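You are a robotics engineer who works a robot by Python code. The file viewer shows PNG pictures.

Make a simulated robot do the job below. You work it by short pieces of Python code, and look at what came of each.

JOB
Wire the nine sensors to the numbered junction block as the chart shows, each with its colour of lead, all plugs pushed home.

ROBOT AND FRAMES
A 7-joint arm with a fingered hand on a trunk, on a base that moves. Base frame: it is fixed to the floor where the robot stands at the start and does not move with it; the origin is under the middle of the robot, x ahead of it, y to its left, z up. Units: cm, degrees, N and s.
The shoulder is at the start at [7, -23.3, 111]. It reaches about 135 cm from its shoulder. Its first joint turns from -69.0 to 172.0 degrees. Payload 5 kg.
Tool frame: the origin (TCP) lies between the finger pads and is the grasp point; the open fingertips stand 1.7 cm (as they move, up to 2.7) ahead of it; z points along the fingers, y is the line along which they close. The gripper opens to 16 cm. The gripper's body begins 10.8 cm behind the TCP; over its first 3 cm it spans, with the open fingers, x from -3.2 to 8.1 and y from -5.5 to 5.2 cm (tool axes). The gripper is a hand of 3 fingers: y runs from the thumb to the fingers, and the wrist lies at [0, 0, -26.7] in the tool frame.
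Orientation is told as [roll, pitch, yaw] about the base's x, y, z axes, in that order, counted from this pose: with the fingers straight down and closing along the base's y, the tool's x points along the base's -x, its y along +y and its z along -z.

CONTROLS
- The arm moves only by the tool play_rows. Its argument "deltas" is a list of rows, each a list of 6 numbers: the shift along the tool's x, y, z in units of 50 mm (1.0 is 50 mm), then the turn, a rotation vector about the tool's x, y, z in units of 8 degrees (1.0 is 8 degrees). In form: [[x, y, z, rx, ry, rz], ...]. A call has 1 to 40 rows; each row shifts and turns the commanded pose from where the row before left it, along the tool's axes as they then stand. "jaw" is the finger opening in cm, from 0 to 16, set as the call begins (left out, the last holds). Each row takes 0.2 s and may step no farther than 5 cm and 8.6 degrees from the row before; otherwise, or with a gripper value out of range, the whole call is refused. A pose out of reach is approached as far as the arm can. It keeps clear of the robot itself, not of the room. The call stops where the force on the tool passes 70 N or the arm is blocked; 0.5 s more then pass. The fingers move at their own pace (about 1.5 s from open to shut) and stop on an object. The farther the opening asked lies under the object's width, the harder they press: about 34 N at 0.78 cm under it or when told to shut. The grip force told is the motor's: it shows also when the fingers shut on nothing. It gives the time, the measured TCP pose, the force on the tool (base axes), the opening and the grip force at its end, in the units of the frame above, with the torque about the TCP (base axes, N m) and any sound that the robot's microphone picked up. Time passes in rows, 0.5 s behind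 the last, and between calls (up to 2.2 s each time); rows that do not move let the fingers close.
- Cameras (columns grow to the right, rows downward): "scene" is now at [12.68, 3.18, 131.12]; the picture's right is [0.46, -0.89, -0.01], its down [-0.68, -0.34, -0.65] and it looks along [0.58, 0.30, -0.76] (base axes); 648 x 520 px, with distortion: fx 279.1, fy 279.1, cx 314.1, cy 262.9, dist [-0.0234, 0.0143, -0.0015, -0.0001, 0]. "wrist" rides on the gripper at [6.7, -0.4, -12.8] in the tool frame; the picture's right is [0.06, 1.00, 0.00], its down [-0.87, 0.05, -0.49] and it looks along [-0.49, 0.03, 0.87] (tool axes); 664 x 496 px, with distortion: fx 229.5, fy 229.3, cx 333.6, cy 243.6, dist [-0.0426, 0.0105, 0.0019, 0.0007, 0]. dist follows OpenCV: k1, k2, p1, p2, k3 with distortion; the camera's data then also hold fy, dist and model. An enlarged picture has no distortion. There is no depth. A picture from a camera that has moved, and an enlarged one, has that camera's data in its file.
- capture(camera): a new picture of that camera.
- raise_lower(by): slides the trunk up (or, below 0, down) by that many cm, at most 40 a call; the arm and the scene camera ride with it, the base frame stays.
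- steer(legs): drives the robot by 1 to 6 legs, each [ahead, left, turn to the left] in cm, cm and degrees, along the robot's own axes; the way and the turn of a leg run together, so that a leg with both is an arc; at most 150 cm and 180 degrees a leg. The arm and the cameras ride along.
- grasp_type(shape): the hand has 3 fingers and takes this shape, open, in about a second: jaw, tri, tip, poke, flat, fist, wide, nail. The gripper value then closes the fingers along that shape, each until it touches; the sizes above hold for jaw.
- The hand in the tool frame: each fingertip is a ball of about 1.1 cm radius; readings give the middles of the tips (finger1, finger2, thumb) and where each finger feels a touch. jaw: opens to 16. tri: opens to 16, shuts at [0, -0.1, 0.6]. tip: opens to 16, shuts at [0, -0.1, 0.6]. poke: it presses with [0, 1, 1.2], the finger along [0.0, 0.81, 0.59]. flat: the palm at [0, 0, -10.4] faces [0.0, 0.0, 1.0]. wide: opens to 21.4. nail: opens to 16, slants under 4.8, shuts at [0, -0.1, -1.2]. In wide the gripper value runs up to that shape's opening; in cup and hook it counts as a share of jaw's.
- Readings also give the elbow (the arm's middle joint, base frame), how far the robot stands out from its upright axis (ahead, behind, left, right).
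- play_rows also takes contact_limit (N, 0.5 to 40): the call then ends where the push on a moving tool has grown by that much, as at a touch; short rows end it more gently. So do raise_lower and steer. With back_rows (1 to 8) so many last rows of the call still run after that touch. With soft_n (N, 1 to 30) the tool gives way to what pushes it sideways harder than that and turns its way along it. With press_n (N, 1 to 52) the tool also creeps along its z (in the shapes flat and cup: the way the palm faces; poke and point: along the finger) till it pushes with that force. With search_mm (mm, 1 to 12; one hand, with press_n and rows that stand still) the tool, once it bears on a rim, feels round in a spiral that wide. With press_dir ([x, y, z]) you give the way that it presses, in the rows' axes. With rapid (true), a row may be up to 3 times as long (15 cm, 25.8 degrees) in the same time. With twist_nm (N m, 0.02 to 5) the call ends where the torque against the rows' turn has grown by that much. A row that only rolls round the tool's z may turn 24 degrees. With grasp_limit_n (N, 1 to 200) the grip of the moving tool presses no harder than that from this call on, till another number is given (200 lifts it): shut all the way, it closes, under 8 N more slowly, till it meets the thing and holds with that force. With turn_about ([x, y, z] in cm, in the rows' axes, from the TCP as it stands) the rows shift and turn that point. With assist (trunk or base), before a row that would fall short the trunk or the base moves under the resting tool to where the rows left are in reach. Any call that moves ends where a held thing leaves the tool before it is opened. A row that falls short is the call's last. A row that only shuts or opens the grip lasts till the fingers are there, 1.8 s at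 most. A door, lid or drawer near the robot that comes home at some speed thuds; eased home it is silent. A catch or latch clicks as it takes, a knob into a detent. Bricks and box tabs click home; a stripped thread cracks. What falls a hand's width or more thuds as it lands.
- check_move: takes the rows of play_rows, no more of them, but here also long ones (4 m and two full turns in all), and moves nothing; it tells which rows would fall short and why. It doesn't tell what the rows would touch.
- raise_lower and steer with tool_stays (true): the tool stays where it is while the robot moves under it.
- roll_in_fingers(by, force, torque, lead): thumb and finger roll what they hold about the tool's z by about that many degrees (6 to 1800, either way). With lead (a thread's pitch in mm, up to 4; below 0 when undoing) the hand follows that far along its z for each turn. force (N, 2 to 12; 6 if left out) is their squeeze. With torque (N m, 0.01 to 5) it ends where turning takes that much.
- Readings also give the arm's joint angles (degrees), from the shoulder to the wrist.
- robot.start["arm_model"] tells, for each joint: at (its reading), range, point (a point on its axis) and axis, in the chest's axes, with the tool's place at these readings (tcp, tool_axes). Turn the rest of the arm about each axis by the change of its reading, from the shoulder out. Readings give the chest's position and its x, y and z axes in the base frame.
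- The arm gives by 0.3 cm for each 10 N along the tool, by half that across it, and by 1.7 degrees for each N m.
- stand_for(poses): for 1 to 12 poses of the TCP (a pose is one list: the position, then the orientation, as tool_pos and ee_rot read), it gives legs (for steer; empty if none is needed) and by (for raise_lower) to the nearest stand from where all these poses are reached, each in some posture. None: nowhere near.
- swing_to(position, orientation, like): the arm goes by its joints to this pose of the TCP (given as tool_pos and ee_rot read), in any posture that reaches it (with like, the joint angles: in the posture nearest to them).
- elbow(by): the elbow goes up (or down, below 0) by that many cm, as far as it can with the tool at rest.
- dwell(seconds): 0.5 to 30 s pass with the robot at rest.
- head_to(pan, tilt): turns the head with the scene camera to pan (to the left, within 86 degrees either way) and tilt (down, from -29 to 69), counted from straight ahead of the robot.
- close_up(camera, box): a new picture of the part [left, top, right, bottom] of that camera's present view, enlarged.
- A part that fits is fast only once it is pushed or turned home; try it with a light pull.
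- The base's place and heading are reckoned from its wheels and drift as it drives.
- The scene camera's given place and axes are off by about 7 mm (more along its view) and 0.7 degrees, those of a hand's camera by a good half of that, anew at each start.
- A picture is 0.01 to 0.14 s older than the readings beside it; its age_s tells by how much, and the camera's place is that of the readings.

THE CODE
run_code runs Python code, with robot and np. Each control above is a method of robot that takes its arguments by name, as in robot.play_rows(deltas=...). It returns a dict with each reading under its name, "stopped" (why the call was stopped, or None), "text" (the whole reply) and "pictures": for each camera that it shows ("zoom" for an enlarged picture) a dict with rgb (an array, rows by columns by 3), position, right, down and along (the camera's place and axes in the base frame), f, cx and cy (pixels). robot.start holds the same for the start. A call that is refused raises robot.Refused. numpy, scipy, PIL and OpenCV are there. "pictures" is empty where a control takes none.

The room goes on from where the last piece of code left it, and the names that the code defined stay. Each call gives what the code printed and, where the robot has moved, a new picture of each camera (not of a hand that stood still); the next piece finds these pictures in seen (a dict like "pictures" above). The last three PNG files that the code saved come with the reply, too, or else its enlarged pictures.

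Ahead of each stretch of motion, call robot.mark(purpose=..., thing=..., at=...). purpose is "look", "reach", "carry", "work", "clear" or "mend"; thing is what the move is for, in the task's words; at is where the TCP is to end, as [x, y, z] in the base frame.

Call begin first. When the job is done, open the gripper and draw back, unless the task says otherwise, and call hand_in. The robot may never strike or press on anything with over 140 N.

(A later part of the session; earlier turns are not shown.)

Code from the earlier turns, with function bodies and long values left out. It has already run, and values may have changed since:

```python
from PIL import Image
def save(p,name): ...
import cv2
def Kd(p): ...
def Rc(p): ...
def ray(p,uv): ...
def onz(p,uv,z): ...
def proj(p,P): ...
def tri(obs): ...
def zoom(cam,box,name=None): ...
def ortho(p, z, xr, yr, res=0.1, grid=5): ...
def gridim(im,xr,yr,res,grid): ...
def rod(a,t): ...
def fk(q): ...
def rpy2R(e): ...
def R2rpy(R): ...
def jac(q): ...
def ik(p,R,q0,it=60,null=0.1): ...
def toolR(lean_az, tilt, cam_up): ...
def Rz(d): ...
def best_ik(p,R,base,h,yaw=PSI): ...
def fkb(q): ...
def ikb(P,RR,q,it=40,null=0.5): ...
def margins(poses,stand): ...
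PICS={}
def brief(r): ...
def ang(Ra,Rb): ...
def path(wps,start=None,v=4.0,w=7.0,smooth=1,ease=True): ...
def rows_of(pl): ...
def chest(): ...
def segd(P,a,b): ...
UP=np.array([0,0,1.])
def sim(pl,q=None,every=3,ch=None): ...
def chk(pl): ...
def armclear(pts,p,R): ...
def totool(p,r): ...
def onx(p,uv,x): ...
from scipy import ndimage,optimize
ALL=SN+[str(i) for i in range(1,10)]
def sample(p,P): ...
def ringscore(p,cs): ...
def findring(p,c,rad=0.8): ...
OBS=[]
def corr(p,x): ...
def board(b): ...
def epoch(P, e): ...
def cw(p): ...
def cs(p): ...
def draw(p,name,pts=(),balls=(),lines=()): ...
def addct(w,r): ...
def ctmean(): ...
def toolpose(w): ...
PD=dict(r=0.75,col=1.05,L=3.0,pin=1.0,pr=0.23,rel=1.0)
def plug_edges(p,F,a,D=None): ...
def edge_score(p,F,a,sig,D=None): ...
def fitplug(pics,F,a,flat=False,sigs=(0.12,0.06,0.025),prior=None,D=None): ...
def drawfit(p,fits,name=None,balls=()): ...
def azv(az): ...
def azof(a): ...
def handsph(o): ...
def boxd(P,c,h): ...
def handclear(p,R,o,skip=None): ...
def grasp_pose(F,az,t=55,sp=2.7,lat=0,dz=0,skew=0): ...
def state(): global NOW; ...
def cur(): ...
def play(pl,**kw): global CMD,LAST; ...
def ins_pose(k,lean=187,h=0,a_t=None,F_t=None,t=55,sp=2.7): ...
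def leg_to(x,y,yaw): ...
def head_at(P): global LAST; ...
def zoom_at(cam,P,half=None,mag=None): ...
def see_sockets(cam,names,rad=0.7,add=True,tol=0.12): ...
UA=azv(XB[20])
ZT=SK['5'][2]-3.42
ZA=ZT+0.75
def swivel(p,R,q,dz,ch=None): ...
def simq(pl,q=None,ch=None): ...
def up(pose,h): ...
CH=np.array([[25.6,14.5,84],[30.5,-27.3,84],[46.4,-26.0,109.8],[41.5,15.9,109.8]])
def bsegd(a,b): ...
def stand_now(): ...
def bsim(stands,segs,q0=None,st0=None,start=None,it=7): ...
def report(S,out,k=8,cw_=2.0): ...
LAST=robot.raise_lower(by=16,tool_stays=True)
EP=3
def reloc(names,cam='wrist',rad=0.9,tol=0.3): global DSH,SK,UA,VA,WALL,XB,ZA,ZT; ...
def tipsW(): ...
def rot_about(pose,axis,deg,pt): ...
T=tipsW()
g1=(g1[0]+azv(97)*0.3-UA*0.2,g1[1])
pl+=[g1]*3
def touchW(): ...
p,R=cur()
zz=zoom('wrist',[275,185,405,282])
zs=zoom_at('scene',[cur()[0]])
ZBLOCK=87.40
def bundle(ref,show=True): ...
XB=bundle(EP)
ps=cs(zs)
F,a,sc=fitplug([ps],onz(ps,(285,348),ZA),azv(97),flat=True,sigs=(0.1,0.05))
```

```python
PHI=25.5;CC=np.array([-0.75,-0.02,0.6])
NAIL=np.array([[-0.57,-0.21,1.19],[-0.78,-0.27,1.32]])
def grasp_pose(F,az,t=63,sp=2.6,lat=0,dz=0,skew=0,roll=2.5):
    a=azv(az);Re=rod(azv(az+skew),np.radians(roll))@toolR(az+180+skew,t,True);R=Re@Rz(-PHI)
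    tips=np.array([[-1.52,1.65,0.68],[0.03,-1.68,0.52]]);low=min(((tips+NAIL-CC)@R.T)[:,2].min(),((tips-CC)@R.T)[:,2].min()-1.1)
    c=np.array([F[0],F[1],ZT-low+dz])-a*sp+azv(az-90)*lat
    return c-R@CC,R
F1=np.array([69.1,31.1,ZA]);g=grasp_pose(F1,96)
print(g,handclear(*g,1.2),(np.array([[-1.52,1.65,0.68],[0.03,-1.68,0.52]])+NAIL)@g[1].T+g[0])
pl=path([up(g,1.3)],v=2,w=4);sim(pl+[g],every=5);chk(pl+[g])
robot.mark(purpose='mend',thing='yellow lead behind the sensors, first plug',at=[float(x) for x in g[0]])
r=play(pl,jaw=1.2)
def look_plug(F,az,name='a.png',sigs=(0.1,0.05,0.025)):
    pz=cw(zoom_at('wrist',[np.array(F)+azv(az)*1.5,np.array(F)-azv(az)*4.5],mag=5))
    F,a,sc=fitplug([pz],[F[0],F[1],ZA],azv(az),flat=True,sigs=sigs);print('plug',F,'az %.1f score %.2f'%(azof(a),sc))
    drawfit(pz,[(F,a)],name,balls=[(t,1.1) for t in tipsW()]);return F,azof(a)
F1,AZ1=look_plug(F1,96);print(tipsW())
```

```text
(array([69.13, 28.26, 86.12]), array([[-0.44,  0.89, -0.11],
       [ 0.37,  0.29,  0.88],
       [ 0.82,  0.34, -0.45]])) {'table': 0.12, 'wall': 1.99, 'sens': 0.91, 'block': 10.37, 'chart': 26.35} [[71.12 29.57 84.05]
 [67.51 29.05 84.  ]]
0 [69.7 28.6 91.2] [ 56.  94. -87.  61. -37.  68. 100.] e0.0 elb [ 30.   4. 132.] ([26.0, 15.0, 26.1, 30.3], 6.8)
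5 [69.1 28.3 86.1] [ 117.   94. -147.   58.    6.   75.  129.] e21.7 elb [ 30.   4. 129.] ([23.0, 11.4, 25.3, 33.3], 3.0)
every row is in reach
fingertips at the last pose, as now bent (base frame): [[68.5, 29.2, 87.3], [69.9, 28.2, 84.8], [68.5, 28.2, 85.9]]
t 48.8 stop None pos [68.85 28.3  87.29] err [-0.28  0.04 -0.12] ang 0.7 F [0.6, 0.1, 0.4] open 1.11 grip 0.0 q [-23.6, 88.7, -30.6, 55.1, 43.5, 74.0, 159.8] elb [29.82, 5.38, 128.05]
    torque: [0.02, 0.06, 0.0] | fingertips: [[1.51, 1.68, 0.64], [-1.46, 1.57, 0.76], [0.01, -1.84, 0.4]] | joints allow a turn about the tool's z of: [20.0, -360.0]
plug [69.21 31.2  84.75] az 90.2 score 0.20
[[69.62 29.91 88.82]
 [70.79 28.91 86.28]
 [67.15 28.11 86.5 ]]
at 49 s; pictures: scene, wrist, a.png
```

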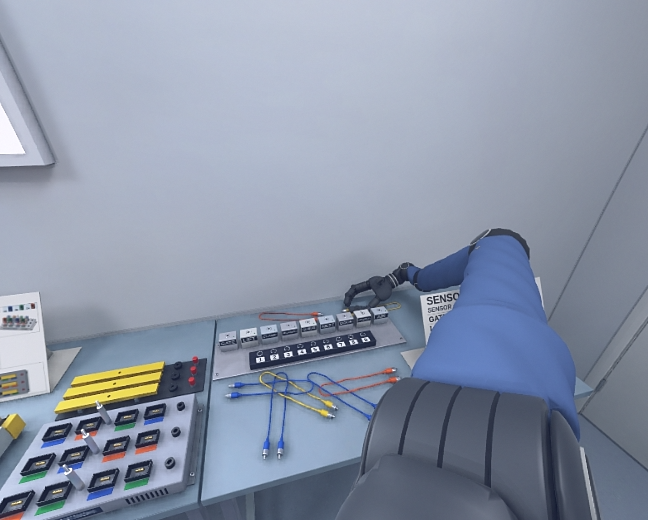

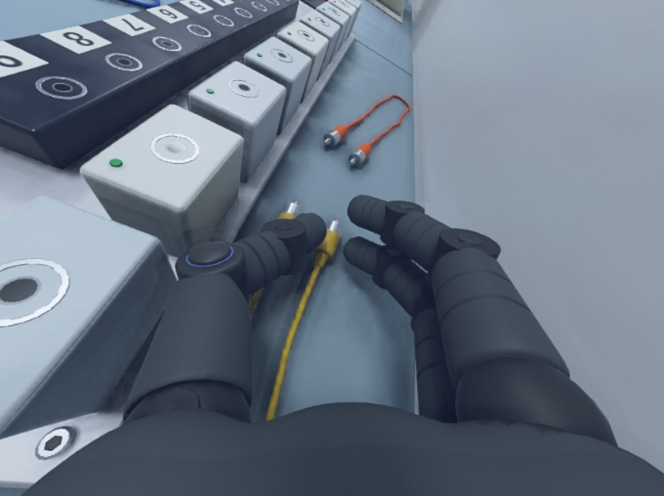

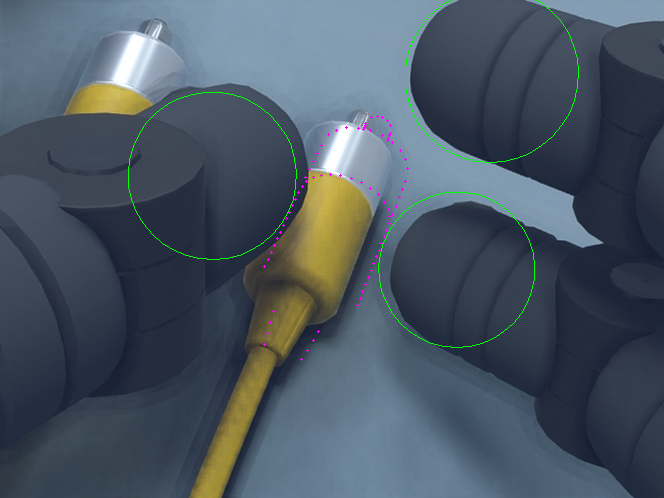

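```python
def now_clear():
    cp,ca=chest();p,R=cur();return armclear(fk(LAST['joint angles'])[2]@ca.T+cp,p,R)
print(now_clear())
def colness(p,col):
    key='_c'+col
    if key not in p:
        im=np.asarray(p['rgb'],np.float32)+4;r,g_,b=im[...,0],im[...,1],im[...,2];sm=r+g_+b
        v={'y':((r+g_)/2-b)/sm*3,'o':(r-(g_+b)/2)/sm*3,'b':(b-(r+g_)/2)/sm*3}[col]
        lo,hi={'y':(-0.15,0.55),'o':(-0.1,0.7),'b':(0.45,1.0)}[col]
        p[key]=np.clip((v-lo)/(hi-lo),0,1)
    return p[key]
def plug_pts(p,F,a):
    """edge points, outward normals (image) and kind: 0 colour edge, 1 metal edge"""
    D=PD;F=np.array(F,float);a=np.array(a,float);a=a/np.linalg.norm(a)
    c=np.array(p['position'])-F;cs_=-c@a;cr=c-(c@a)*a;d=np.linalg.norm(cr);e1=cr/d;e2=np.cross(a,e1);P=[];T=[];O=[];Kk=[]
    def sil(s0,s1,r0,r1,n,kind):
        for sg in (1,-1):
            for t in np.linspace(0,1,n):
                r=r0+(r1-r0)*t;ca=r/d;o=ca*e1+sg*np.sqrt(1-ca*ca)*e2;P.append(F-a*(s0+(s1-s0)*t)+r*o);T.append(a);O.append(o);Kk.append(kind)
    def arc(s0,r,t0,t1,n,o,kind):
        for t in np.radians(np.linspace(t0,t1,n)):
            P.append(F-a*s0+r*(np.cos(t)*e1+np.sin(t)*e2));T.append(-np.sin(t)*e1+np.cos(t)*e2);O.append(o);Kk.append(kind)
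    sil(D['col']+0.1,D['L']-0.3,D['r'],D['r'],12,0)
    k=abs(cs_)/d
    sil(D['L']+0.15+(min(0.6,0.5*k) if cs_<0 else min(0.6,0.45*k)),D['L']+D['rel']-0.08,0.385-0.13*(0.15+min(0.6,0.45*k)),0.27,5,0)
    arc(D['col'],D['r'],-70,70,12,a,0)
    sil(0.1,D['col']-0.05,D['r'],D['r'],6,1)
    sil(-0.72,-min(0.6,0.1+(0.75*k if cs_>0 else 0)),D['pr'],D['pr'],3,1)
    arc(0.02,D['r']-0.01,-70,70,10,a,1)
    v=c/np.linalg.norm(c);u1=a-(a@v)*v;u1/=np.linalg.norm(u1)
    for t in np.radians([-50,-25,0,25,50]):
        o=np.cos(t)*u1+np.sin(t)*e2;P.append(F+a*(D['pin']-D['pr'])+D['pr']*o);T.append(-np.sin(t)*u1+np.cos(t)*e2);O.append(o);Kk.append(1)
    P=np.array(P);n_=len(P);U=proj(p,np.r_[P,P+0.01*np.array(T),P+0.01*np.array(O)]);uv=U[:n_];t=U[n_:2*n_]-uv;t/=np.linalg.norm(t,axis=1)[:,None]+1e-12
    n=np.stack([-t[:,1],t[:,0]],1);n*=np.sign(((U[2*n_:]-uv)*n).sum(1)+1e-12)[:,None]
    return uv,n,np.array(Kk)
def plug_edges(p,F,a,D=None): return plug_pts(p,F,a)[:2]
COL='y'
def edge_score(p,F,a,sig,D=None):
    pxcm=p['f']/np.linalg.norm(np.array(F)-p['position']);sp=max(0.7,round(sig*pxcm*2)/2);ch=p.setdefault('_b2',{})
    if (sp,COL) not in ch: ch[sp,COL]=(cv2.GaussianBlur(colness(p,COL),(0,0),sp),cv2.GaussianBlur(np.asarray(p['rgb'],np.float32).mean(2),(0,0),sp))
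    uv,n,kd=plug_pts(p,F,a);q=np.r_[uv-n*sp*0.7,uv+n*sp*0.7];m=len(uv)
    vc,vg=[ndimage.map_coordinates(im,[q[:,1],q[:,0]],order=1,mode='nearest') for im in ch[sp,COL]]
    g_=np.abs(vg[:m]-vg[m:]);return (np.maximum(vc[:m]-vc[m:],-0.05)[kd==0].sum()+0.45*(g_/(g_+25))[kd==1].sum())/m
F1,AZ1=look_plug([69.0,31.1,ZA],96)
zoom('scene',[380,220,570,372],'b.png');
```

```text
([21.8, 6.0, 21.7, 30.4], 8.1)
plug [68.88 31.1  84.75] az 91.7 score 0.15
at 49 s; pictures: a.png, b.png
```

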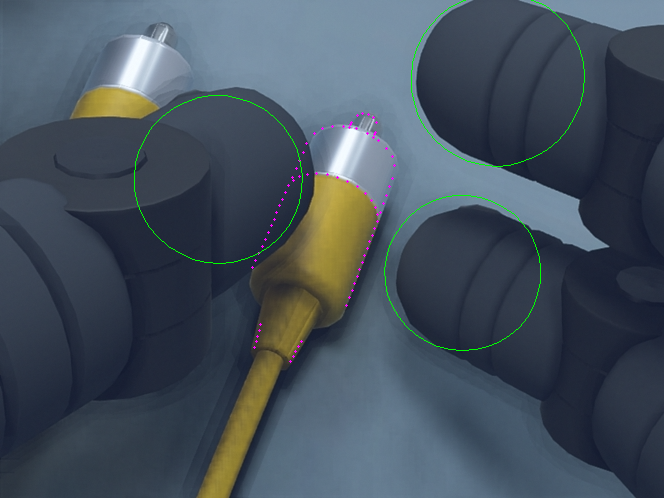

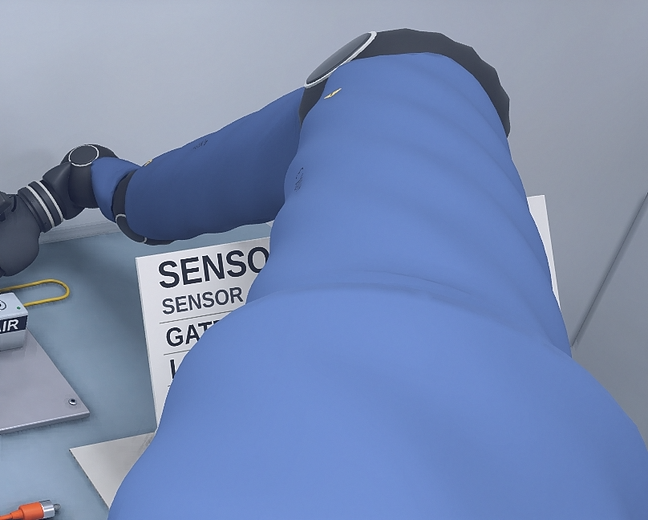

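```python
zc=zoom('scene',[400,270,510,358]);pc=cs(zc)
draw(pc,'a.png',pts=[[41.47,15.88,109.82+0.15]],lines=[[CH[0],CH[3],CH[2]]])
p0,R0=cur();cp,ca=chest()
for dz in (1,2,3,4):
    q,e,c=swivel(p0,R0,LAST['joint angles'],dz);print(dz,q.round(0),e,c)
g=grasp_pose(F1,93)
S=[(x,y,yaw,h) for x in (-34.6,-29,-24) for y in (46,51.9,58) for yaw in (30,39,48.2) for h in (21.7,28,34,40)]
segs=[[g],[up(g,10),ins_pose('QUEUE',215,6,t=63),ins_pose('QUEUE',215,t=63)],[ins_pose('QUEUE',215,6,t=63),up(g,10),g],[up(g,14),ins_pose('2',215,10,t=63),ins_pose('2',215,t=63)]]
out=bsim(S,segs)
M=np.min([o[0] for o in out[1:]],0);C=np.min([o[1] for o in out[1:]],0)
for i in np.argsort(-np.minimum(M,C*2-6))[:10]: print(S[i],[int(o[0][i]) for o in out],[round(float(o[1][i]),1) for o in out],out[1][3][i].round(0))
for i in range(len(S)):
    if S[i][:3]==(-34.6,51.9,48.2): print(S[i],[int(o[0][i]) for o in out],[round(float(o[1][i]),1) for o in out],out[1][3][i].round(0))
```

```text
1 [-65.  87.  18.  58.  19.  76. 140.] [ 29.55   3.61 128.26] ([22.7, 6.7, 21.6, 31.0], 7.8)
2 [-65.  87.  18.  58.  19.  76. 140.] [ 29.55   3.61 128.26] ([22.7, 6.7, 21.6, 31.0], 7.8)
3 [-65.  87.  18.  58.  19.  76. 140.] [ 29.55   3.61 128.26] ([22.7, 6.7, 21.6, 31.0], 7.8)
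4 [-65.  87.  18.  58.  19.  76. 140.] [ 29.55   3.61 128.26] ([22.7, 6.7, 21.6, 31.0], 7.8)
(-24, 51.9, 30, 40) [16, 48, 26, 26, 18] [5.8, 11.7, 11.7, 11.7, 11.7] [ 38.  68. -74.  56. -28.  63.  95.]
(-24, 46, 30, 40) [16, 49, 27, 27, 18] [5.8, 11.1, 11.1, 11.1, 11.1] [ 37.  66. -69.  60. -31.  57.  95.]
(-29, 51.9, 39, 40) [16, 41, 29, 29, 19] [5.8, 11.0, 11.0, 11.0, 11.0] [ 26.  72. -67.  50. -14.  70. 106.]
(-29, 46, 39, 40) [16, 47, 29, 29, 20] [5.8, 11.0, 11.0, 11.0, 11.0] [ 27.  71. -64.  55. -19.  64. 104.]
(-24, 58, 30, 40) [16, 41, 26, 26, 15] [5.8, 12.0, 12.0, 12.2, 12.2] [ 40.  69. -80.  51. -24.  69.  96.]
(-29, 51.9, 30, 40) [16, 40, 32, 31, 23] [5.8, 10.9, 10.9, 11.3, 11.3] [ 47.  63. -85.  45. -27.  69.  97.]
(-29, 58, 30, 40) [16, 33, 27, 29, 21] [5.8, 10.7, 10.7, 11.9, 11.8] [ 48.  63. -90.  39. -21.  77. 100.]
(-29, 46, 30, 40) [16, 44, 33, 30, 24] [5.8, 10.6, 10.6, 10.7, 10.7] [ 46.  62. -79.  49. -31.  63.  95.]
(-29, 58, 39, 40) [16, 34, 29, 29, 17] [5.8, 10.5, 10.5, 10.7, 10.7] [ 25.  72. -70.  44.  -9.  76. 109.]
(-24, 51.9, 30, 34) [16, 46, 23, 23, 14] [5.8, 10.1, 10.1, 10.3, 10.3] [ 38.  72. -69.  63. -33.  60.  95.]
(-34.6, 51.9, 48.2, 21.7) [16, 13, -2, -6, -7] [5.8, 4.9, 4.9, 7.4, 7.7] [-28.  88. -28.  56.  42.  70. 158.]
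(-34.6, 51.9, 48.2, 28) [16, 37, 4, -2, 4] [5.8, 6.7, 6.7, 4.2, 4.5] [-17.  83. -30.  54.  15.  72. 135.]
(-34.6, 51.9, 48.2, 34) [16, 35, 10, 9, 12] [5.8, 7.9, 7.9, 5.0, 5.2] [ -1.  78. -44.  47.   5.  75. 124.]
(-34.6, 51.9, 48.2, 40) [16, 31, 32, 32, 3] [5.8, 8.6, 8.6, 8.2, 8.2] [ 10.  71. -54.  37.   2.  78. 119.]
at 49 s; pictures: a.png
```

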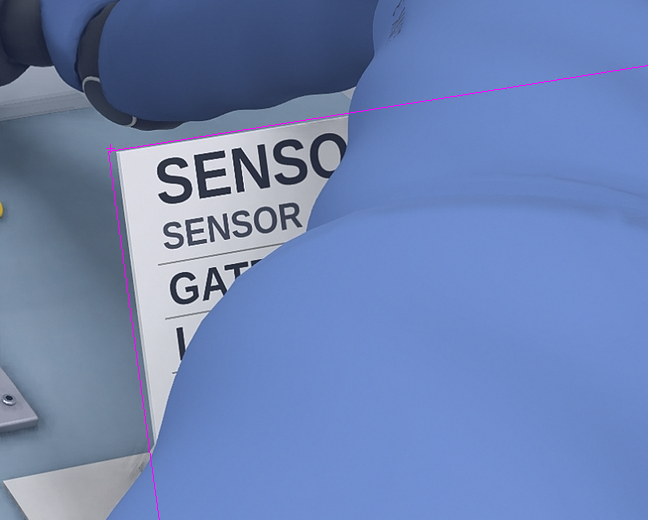

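```python
robot.mark(purpose='mend',thing='yellow lead behind the sensors, first plug',at=[float(x) for x in g[0]])
LAST=robot.raise_lower(by=3);brief(LAST)
LAST=robot.raise_lower(by=15,tool_stays=True);brief(LAST);print(now_clear())
if not LAST['stopped']:
    LAST=robot.steer(legs=[leg_to(-24,50,30)],tool_stays=True);brief(LAST);print(now_clear())
    head_at([56,42,90])
    EP=4;reloc(['QUEUE','NEST','FEEDER','8','9','7','6'],rad=0.9,tol=0.25)
    see_sockets('scene',ALL,rad=0.8,tol=0.3);reloc(['QUEUE','8'],rad=0.3)
```

```text
{'time': 49.8, 'stopped': None, 'tool_pos': [68.91, 28.16, 90.29], 'ee_rot': [36.8, 55.7, -39.8], 'ft_force': [-1.2, -0.1, -0.1], 'opening': 1.11, 'grip_force': 0.1, 'joint angles': [-24.8, 88.9, -29.8, 55.1, 45.0, 73.8, 161.1], 'robot x, y, heading': [-34.57, 51.89, 48.2]}
{'time': 53.5, 'stopped': None, 'tool_pos': [68.95, 28.16, 90.35], 'ee_rot': [37.1, 55.7, -39.6], 'ft_force': [-0.4, 0.5, 0.6], 'opening': 1.11, 'grip_force': 0.1, 'joint angles': [7.4, 76.9, -54.2, 43.7, 8.4, 78.9, 125.5], 'robot x, y, heading': [-34.56, 51.89, 48.2]}
([27.3, 12.0, 21.1, 29.7], 8.0)
{'time': 58.1, 'stopped': None, 'tool_pos': [68.86, 27.58, 90.56], 'ee_rot': [37.5, 55.7, -39.9], 'ft_force': [-0.7, 0.3, 0.0], 'opening': 1.11, 'grip_force': 0.1, 'joint angles': [54.5, 72.6, -96.6, 64.8, -10.3, 63.5, 110.7], 'robot x, y, heading': [-24.14, 49.51, 29.5]}
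([29.8, 15.3, 22.8, 29.3], 8.3)
wrist [('QUEUE', [-0.06, 0.16], 4695), ('NEST', [-0.05, 0.14], 4711), ('FEEDER', [-0.03, 0.07], 7979), ('8', [-0.08, 0.1], 21880), ('9', [-0.08, 0.08], 18516), ('7', [-0.09, 0.12], 15365), ('6', [-0.1, 0.15], 12085)] kept 7
shift [-0.02  0.03  0.  ] board [57.76 46.86 90.01  7.   49.52 45.86 87.4   4.5   7.02] wrist [-0.27 -0.03 -0.29 -0.29  0.32  0.36]
scene [('GATE', [0.07, 0.0], 4693), ('LIFT', [0.07, 0.0], 6422), ('CLAMP', [0.08, 0.01], 5160), ('READER', [0.09, 0.01], 4265), ('QUEUE', [0.09, 0.01], 5963), ('NEST', [0.1, 0.01], 4660), ('DOOR', [0.11, 0.01], 3618), ('FEEDER', [0.11, 0.02], 5972), ('AIR', [0.12, 0.01], 4529), ('1', [0.07, -0.01], 5721), ('2', [0.08, 0.0], 4970), ('3', [0.08, 0.0], 4970), ('4', [0.08, 0.0], 5781), ('5', [0.09, 0.01], 5268), ('6', [0.09, 0.01], 5007), ('7', [0.1, 0.01], 3851), ('8', [0.1, 0.01], 3827), ('9', [0.1, 0.01], 4435)] kept 18
wrist [('QUEUE', [-0.04, 0.09], 5638), ('8', [-0.06, 0.05], 26641)] kept 2
shift [ 0.01 -0.01 -0.  ] board [57.77 46.85 90.01  7.   49.53 45.85 87.4   4.5   7.03] wrist [-0.27 -0.03 -0.29 -0.29  0.31  0.36]
at 59 s; pictures: scene, wrist, 141_zoom.png, 143_zoom.png, 145_zoom.png
```

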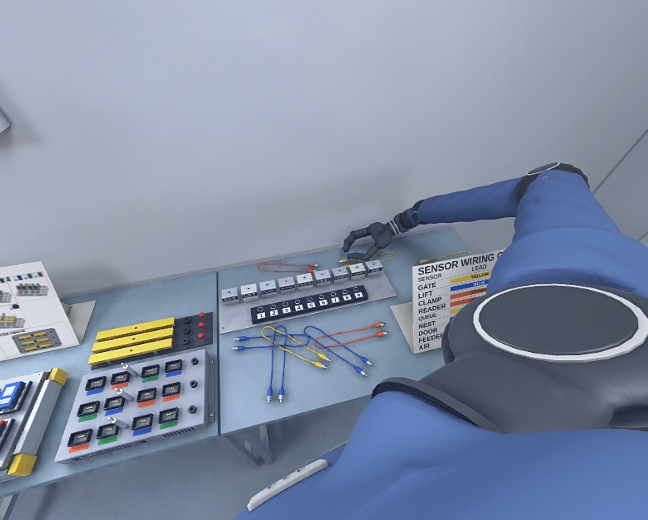

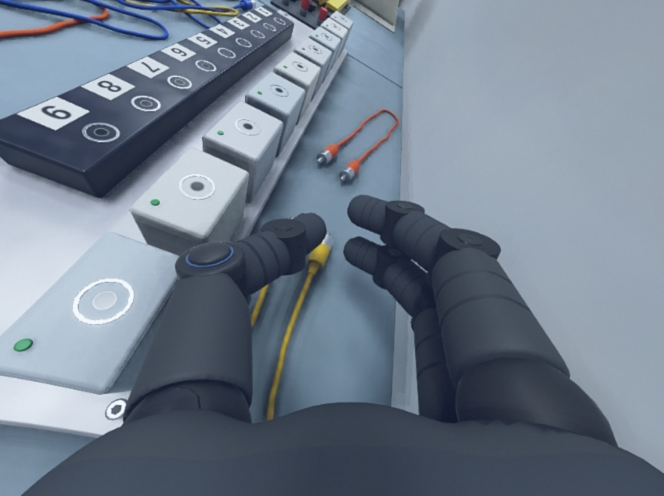

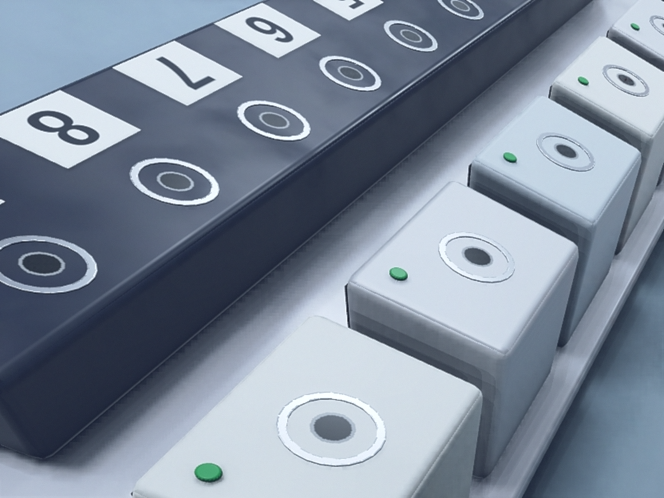

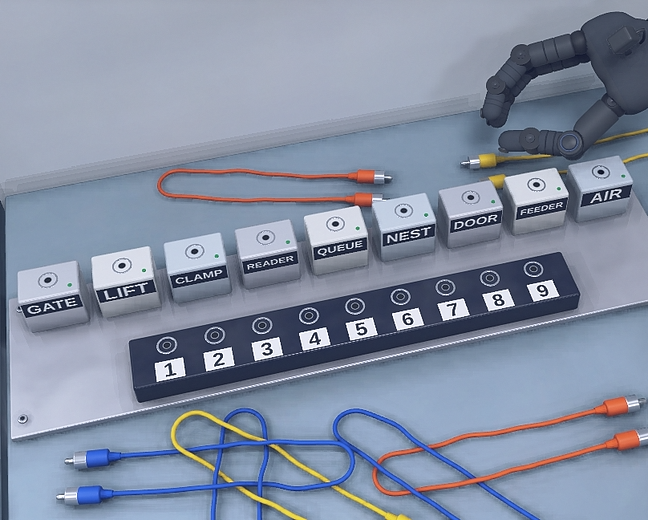

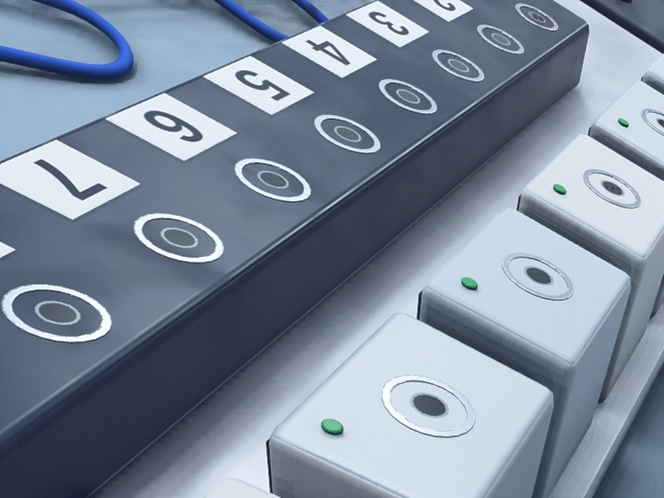

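```python
ps=cs(zoom_at('scene',[F1]));F,a,sc=fitplug([ps],F1,azv(93),flat=True,sigs=(0.1,0.05));print(F,azof(a),sc)
F1=np.array([68.87,31.12,ZA]);g=grasp_pose(F1,93,skew=1.5)
print(handclear(*g,1.2))
r=play(path([up(g,1.4),up(g,-0.25)],v=1.2,w=3,ease=False),contact_limit=4);print(tipsW(),touchW(),now_clear())
F1b,AZ1=look_plug(F1,93,'a.png')
```

```text
[69.14 31.13 84.75] 91.7303248862391 0.225261852145195
{'table': 0.12, 'wall': 2.5, 'sens': 0.37, 'block': 9.82, 'chart': 25.43}
t 61.9 stop stopped in row 4: the force on the tool changed by as much as was asked; the commanded pose now lies on the row's line, as far along as the tool got pos [68.77 28.39 86.11] err [0.02 0.11 0.25] ang 0.2 F [-0.9, 0.5, 2.2] open 1.24 grip 0.0 q [49.2, 69.6, -93.3, 61.6, -7.8, 62.4, 111.4] elb [33.86, -3.22, 134.79]
    torque: [0.02, 0.06, 0.0] | fingertips: [[1.51, 1.68, 0.64], [-1.51, 1.72, 0.71], [0.01, -1.84, 0.4]] | touch: [-, -, [-0.54, -2.06, 1.7]] | joints allow a turn about the tool's z of: [120.0, -350.0] | stopped in row 4: the force on the tool changed by as much as was asked; the commanded pose now lies on the row's line, as far along as the tool got
[[69.6  29.97 87.64]
 [70.9  28.9  85.13]
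 [67.08 28.25 85.31]] [None, None, [67.0, 29.13, 84.19]] ([26.7, 12.4, 22.5, 30.1], 8.5)
plug [69.06 31.19 84.75] az 91.7 score 0.19
at 62 s; pictures: scene, wrist, a.png
```

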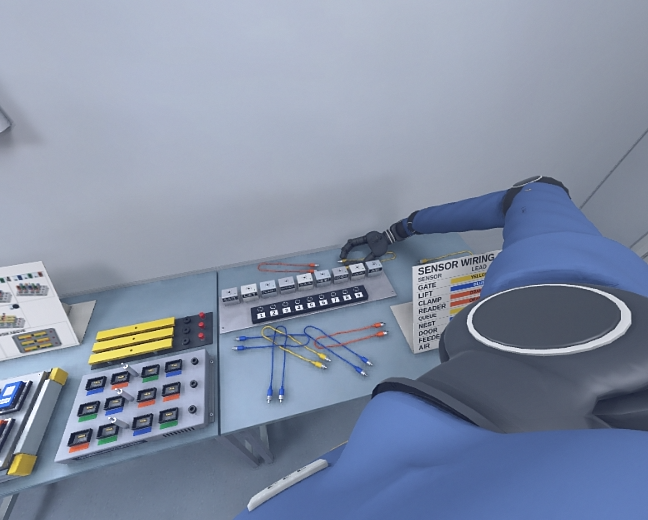

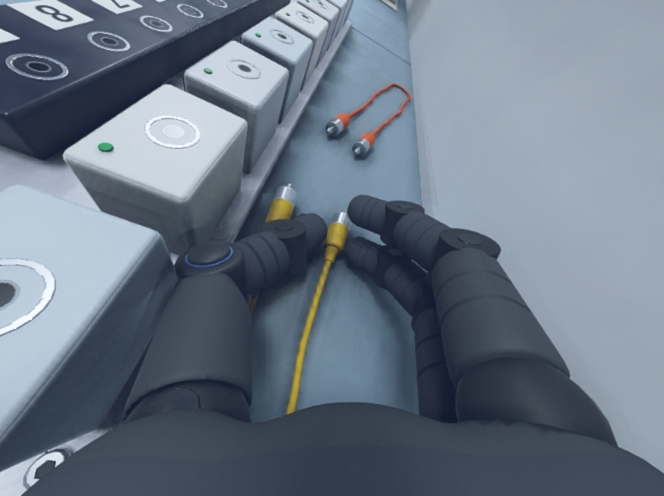

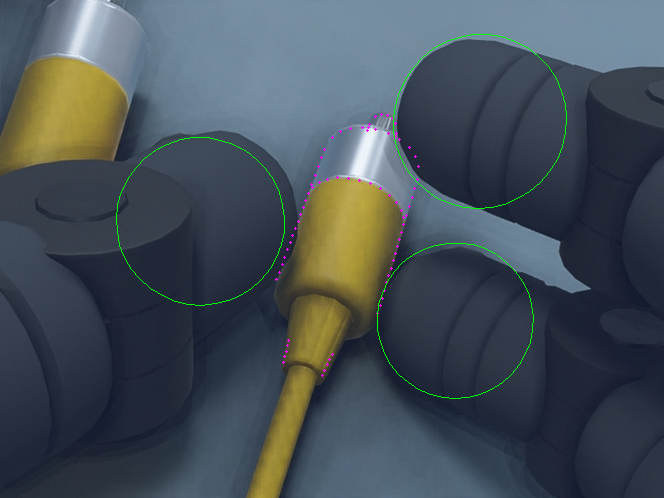

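```python
robot.mark(purpose='reach',thing='yellow lead behind the sensors, first plug',at=[69.0,28.5,86.1])
p,R=cur();T=tipsW()
g1=rot_about((p,R),UP,-3,T[1:].mean(0));g1=(g1[0]+[0.17,0.12,-0.03],g1[1])
play(path([g1],v=0.3,w=3,ease=False))
p,R=cur()
r=play([(p,R)]*5,jaw=0,grasp_limit_n=7);print(tipsW(),touchW())
F1b,AZ1=look_plug(F1b,92,'a.png')
```

```text
t 62.7 stop None pos [69.03 28.47 86.18] err [ 0.09 -0.04  0.09] ang 0.4 F [0.8, -1.0, 1.8] open 1.14 grip 0.0 q [46.4, 70.6, -90.1, 63.7, -6.1, 59.3, 113.5] elb [33.25, -4.2, 135.05]
    torque: [0.03, 0.07, 0.04] | fingertips: [[1.51, 1.68, 0.64], [-1.51, 1.72, 0.71], [0.01, -1.84, 0.4]] | touch: [-, -, [-0.67, -2.1, 1.95]] | joints allow a turn about the tool's z of: [110.0, -340.0]
t 64.2 stop None pos [68.97 28.48 86.13] err [-0.05  0.01 -0.05] ang 0.0 F [-0.2, -0.6, 1.6] open 0.07 grip 7.1 q [46.3, 70.7, -90.0, 63.7, -5.9, 59.2, 113.5] elb [33.05, -4.39, 135.04]
    mean force: [0.02, -0.63, 2.58] | torque: [0.04, -0.08, -0.03] | fingertips: [[1.43, 0.17, 0.5], [-1.44, 1.49, 0.7], [0.01, -1.29, 0.36]] | touch: [-, [-1.66, 0.88, 1.25], [-0.55, -0.49, 0.57]] | joints allow a turn about the tool's z of: [110.0, -340.0]
[[68.51 29.53 87.14]
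 [70.88 28.86 85.15]
 [67.77 28.51 85.53]] [None, [70.39, 29.12, 84.51], [68.72, 28.65, 85.25]]
plug [69.14 31.2  84.75] az 96.3 score 0.05
at 64 s; pictures: scene, wrist, a.png
```

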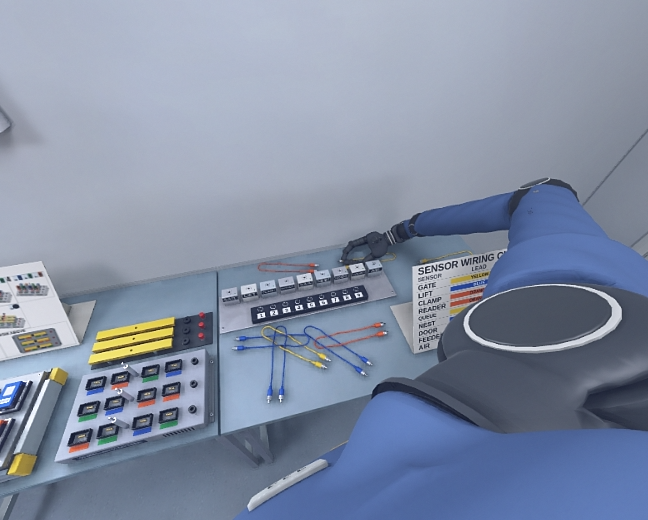

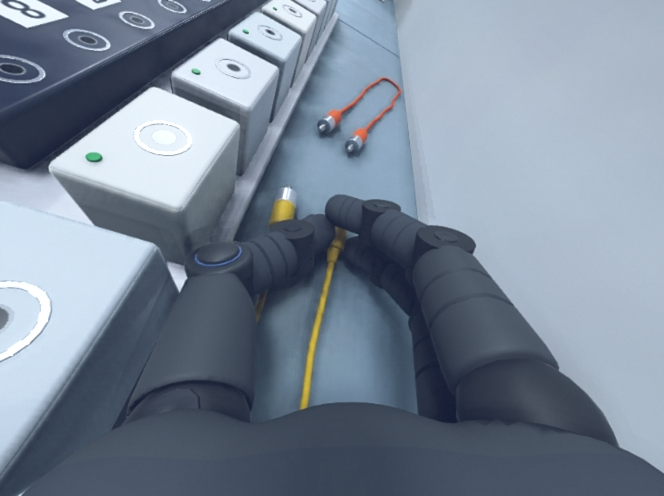

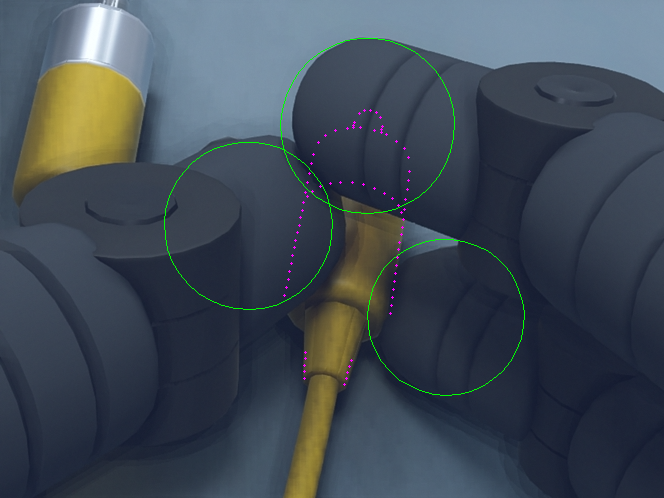

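```python
robot.mark(purpose='carry',thing='yellow lead, plug for QUEUE',at=[57,47,92.5])
p,R=cur()
r=play(path([(p+UP*4.5,R)],v=1.0));print(tipsW(),touchW())
zz=zoom('wrist',[275,185,405,282]);drawfit(cw(zz),[],'b.png',balls=[(t,1.1) for t in tipsW()]);
zs=zoom_at('scene',[cur()[0]]);save(zs,'c.png')
```

```text
t 65.5 stop stopped in row 4: the held thing left the tool; the commanded pose is now the measured one pos [69.11 28.49 87.93] err [ 0.14  0.01 -2.7 ] ang 0.1 F [-0.1, -0.8, 0.3] open 0.0 grip 4.2 q [47.4, 72.1, -89.7, 65.6, -7.7, 58.7, 113.2] elb [32.9, -4.69, 136.34]
    torque: [-0.04, -0.02, 0.0] | fingertips: [[1.47, 0.37, 0.47], [-1.54, 0.91, 0.56], [-0.02, -0.97, 0.35]] | joints allow a turn about the tool's z of: [110.0, -330.0] | stopped in row 4: the held thing left the tool; the commanded pose is now the measured one
[[68.82 29.58 89.05]
 [70.54 28.58 86.72]
 [68.22 28.58 87.41]] []
at 65 s; pictures: scene, wrist, b.png, c.png
```

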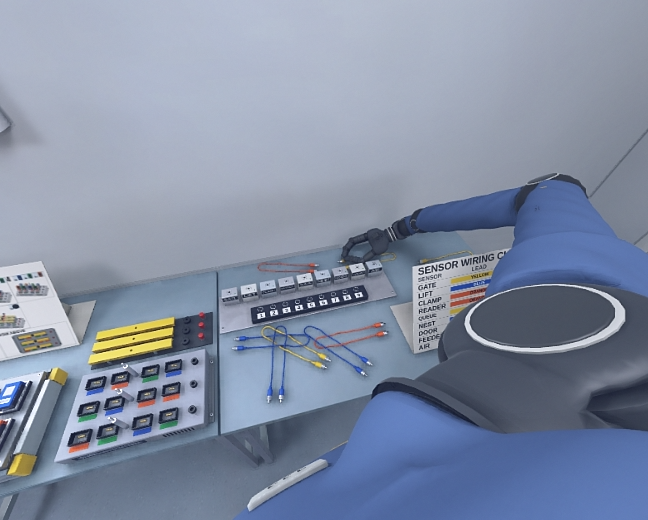

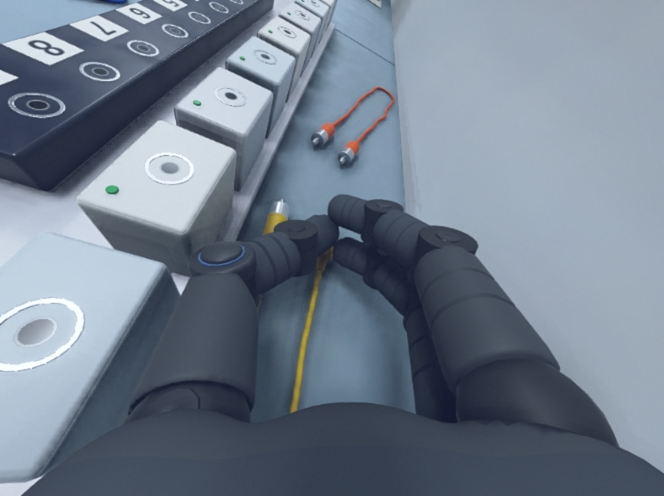

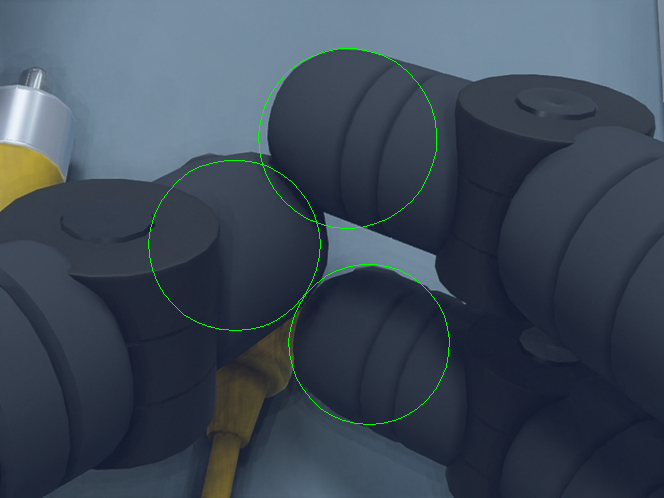

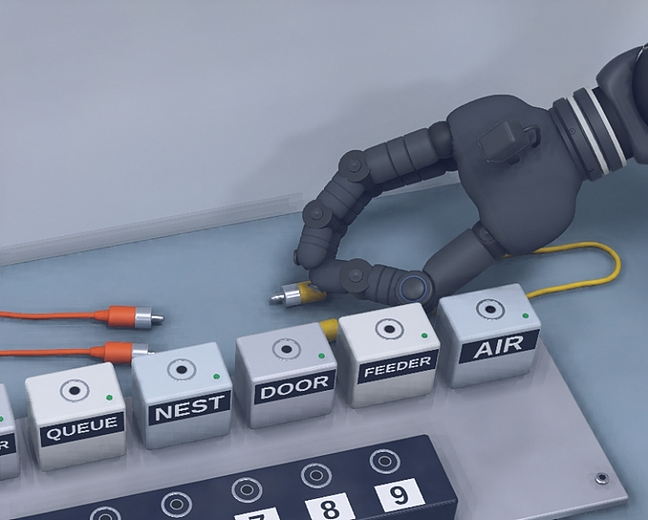

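```python
robot.mark(purpose='mend',thing='yellow lead behind the sensors, first plug',at=[62,29,99])
p,R=cur();Rn=toolR(277,35,True)
pl=path([(p+UP*7,R),([62,29,99],Rn)]);print(handclear(*pl[-1],16));chk(pl)
r=play(pl)
LAST=robot.grasp_type(shape='nail');print(LAST['text'])
```

```text
{'table': 12.59, 'wall': 3.31, 'sens': 8.76, 'block': 10.05, 'chart': 13.33}
every row is in reach
fingertips at the last pose, as now bent (base frame): [[62.2, 30.6, 99.3], [63.0, 28.2, 97.6], [61.0, 29.1, 98.6]]
t 68.3 stop None pos [62.14 29.02 98.9 ] err [ 0.14  0.02 -0.1 ] ang 0.2 F [0.3, -0.9, -0.5] open 0.0 grip 7.1 q [65.0, 83.9, -87.1, 94.0, -48.6, 24.8, 125.7] elb [28.74, -11.11, 146.26]
    torque: [0.03, 0.01, 0.01] | fingertips: [[1.47, 0.37, 0.47], [-1.49, 0.64, 0.54], [-0.1, -0.74, 0.31]] | joints allow a turn about the tool's z of: [40.0, -300.0]
time: 69.2
tool_pos: [62.0, 29.03, 99.01]
ee_rot: [-0.1, 34.8, -83.1]
ft_force: [0.0, -0.2, -0.4]
torque: [0.0, 0.0, 0.0]
opening: 15.99
grip_force: 0.2
shape: nail
fingertips: [[1.56, 8.26, 0.94], [-1.38, 8.61, 0.81], [0.02, -8.76, 0.71]]
joint angles: [65.0, 83.8, -87.1, 94.0, -48.8, 24.7, 125.7]
elbow: [28.74, -11.11, 146.26]
trunk travel left (down, up): [-89.3, 4.7]
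robot x, y, heading: [-24.15, 49.52, 29.5]
stands out: [74.4, 28.0, 28.0, 86.8]
chest position: [-23.13, 48.96, 150.2]
chest axes: [[0.8682, 0.4962, -0.0027], [-0.4962, 0.8682, 0.0066], [0.0056, -0.0044, 1.0]]
head pan, tilt: [-36.9, 46.8]
at 69 s; pictures: scene, wrist
```

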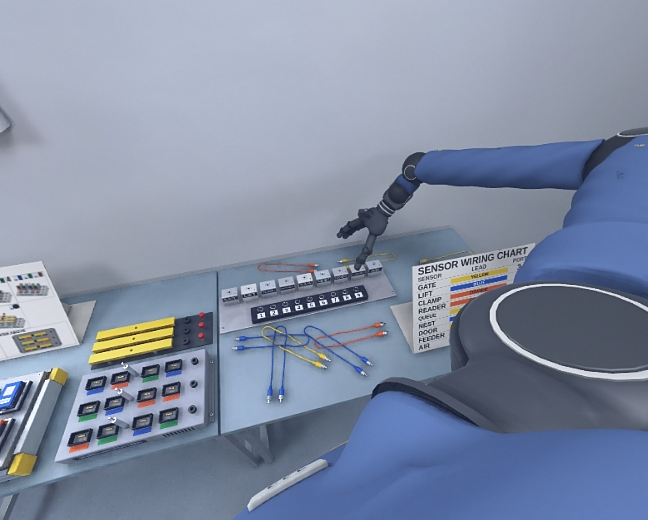

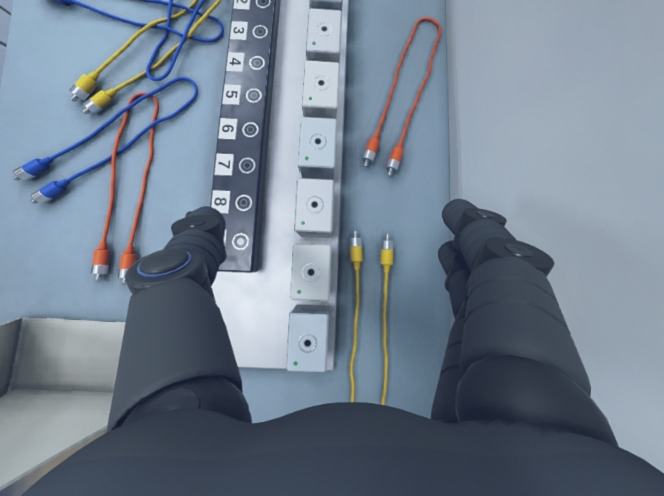

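```python
zz=zoom_at('wrist',[[67,33,ZA],[67,25,ZA]]);pz=cw(zz);PL1=[]
for F0 in ([69.0,31.1,ZA],[65.5,31.4,ZA]):
    F,a,sc=fitplug([pz],F0,azv(95),flat=True,sigs=(0.2,0.1,0.05,0.025));print(F,azof(a),sc);PL1.append((F,a))
drawfit(pz,PL1,'c.png')
r=play(path([([65,29,97],toolR(275,22,True))],v=1.0,w=3),jaw=1.6,grasp_limit_n=200)
zw=zoom('wrist',[262,180,412,292]);drawfit(cw(zw),[],'a.png',balls=[(t,1.0) for t in tipsW()]);
zs=zoom_at('scene',[cur()[0]+[0,0,2]]);save(zs,'b.png')
```

```text
[69.02 31.21 84.75] 95.68528255584845 0.2280246466398239
[64.92 30.9  84.75] 101.52943283852461 0.2216266244649887
t 70.9 stop None pos [65.12 29.1  96.82] err [ 0.12  0.1  -0.18] ang 0.3 F [0.2, -0.3, -0.5] open 6.34 grip 0.1 q [70.0, 78.8, -89.5, 92.1, -57.3, 12.7, 128.2] elb [32.67, -7.46, 145.23]
    torque: [0.0, -0.01, 0.0] | fingertips: [[1.49, 3.17, -1.03], [-1.5, 3.33, -0.95], [0.02, -5.07, 0.4]] | joints allow a turn about the tool's z of: [40.0, -300.0]
at 72 s; pictures: scene, wrist, c.png, a.png, b.png
```

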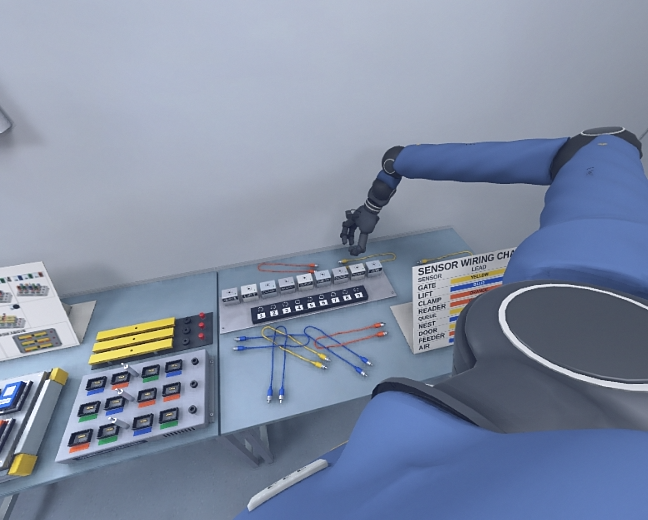

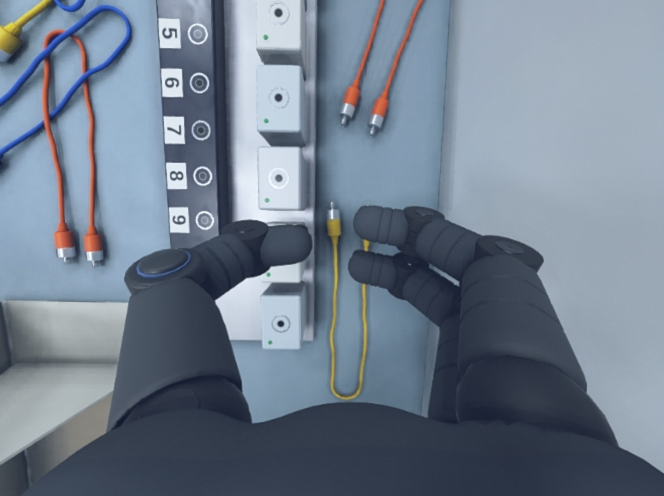

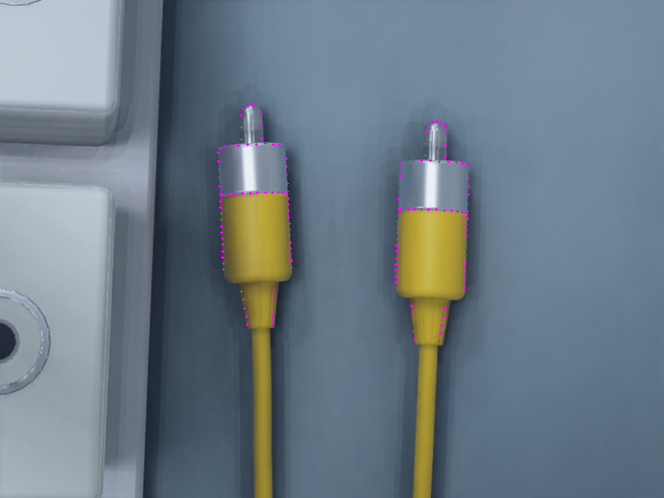

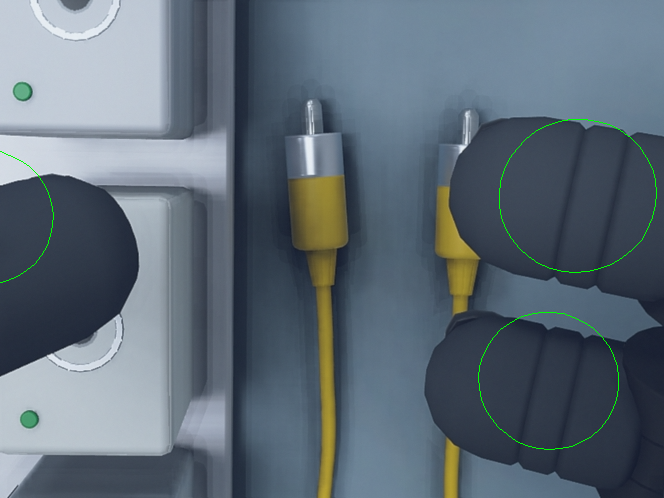

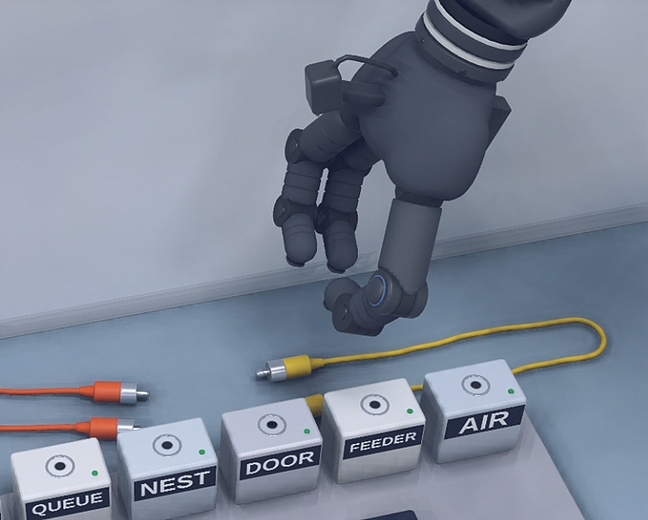

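```python
c=robot.capture(camera='wrist');print(c.keys(),c['text'][:600])
if 'fingertips' not in c: c=robot.dwell(seconds=0.5)
LAST={**LAST,**{k:v for k,v in c.items() if k!='pictures'}};print(LAST['fingertips'],LAST['opening'])
zw=zoom('wrist',[225,170,445,335]);drawfit(cw(zw),[],'a.png',balls=[(t,1.0) for t in tipsW()]);
zs=zoom_at('scene',[cur()[0]+[0,0,2]]);I=drawfit(cs(zs),[],None,balls=[(t,1.0) for t in tipsW()])
I=Image.fromarray(np.asarray(zs['rgb']).astype(np.uint8)).crop((240,150,440,350)).resize((1000,1000),Image.BICUBIC).point(lambda v:min(255,v*2));I.save('b.png')
PICS['nail_w']=zw;PICS['nail_s']=zs;NAILPOSE=cur();NAILTIPS=np.array(LAST['fingertips'])
```

```text
dict_keys(['stopped', 'text', 'taken', 'pictures']) taken
[[1.46, 1.85, -1.18], [-1.56, 1.86, -1.22], [-0.02, -2.13, -1.36]] 1.74
at 72 s; pictures: scene, wrist, a.png, b.png
```

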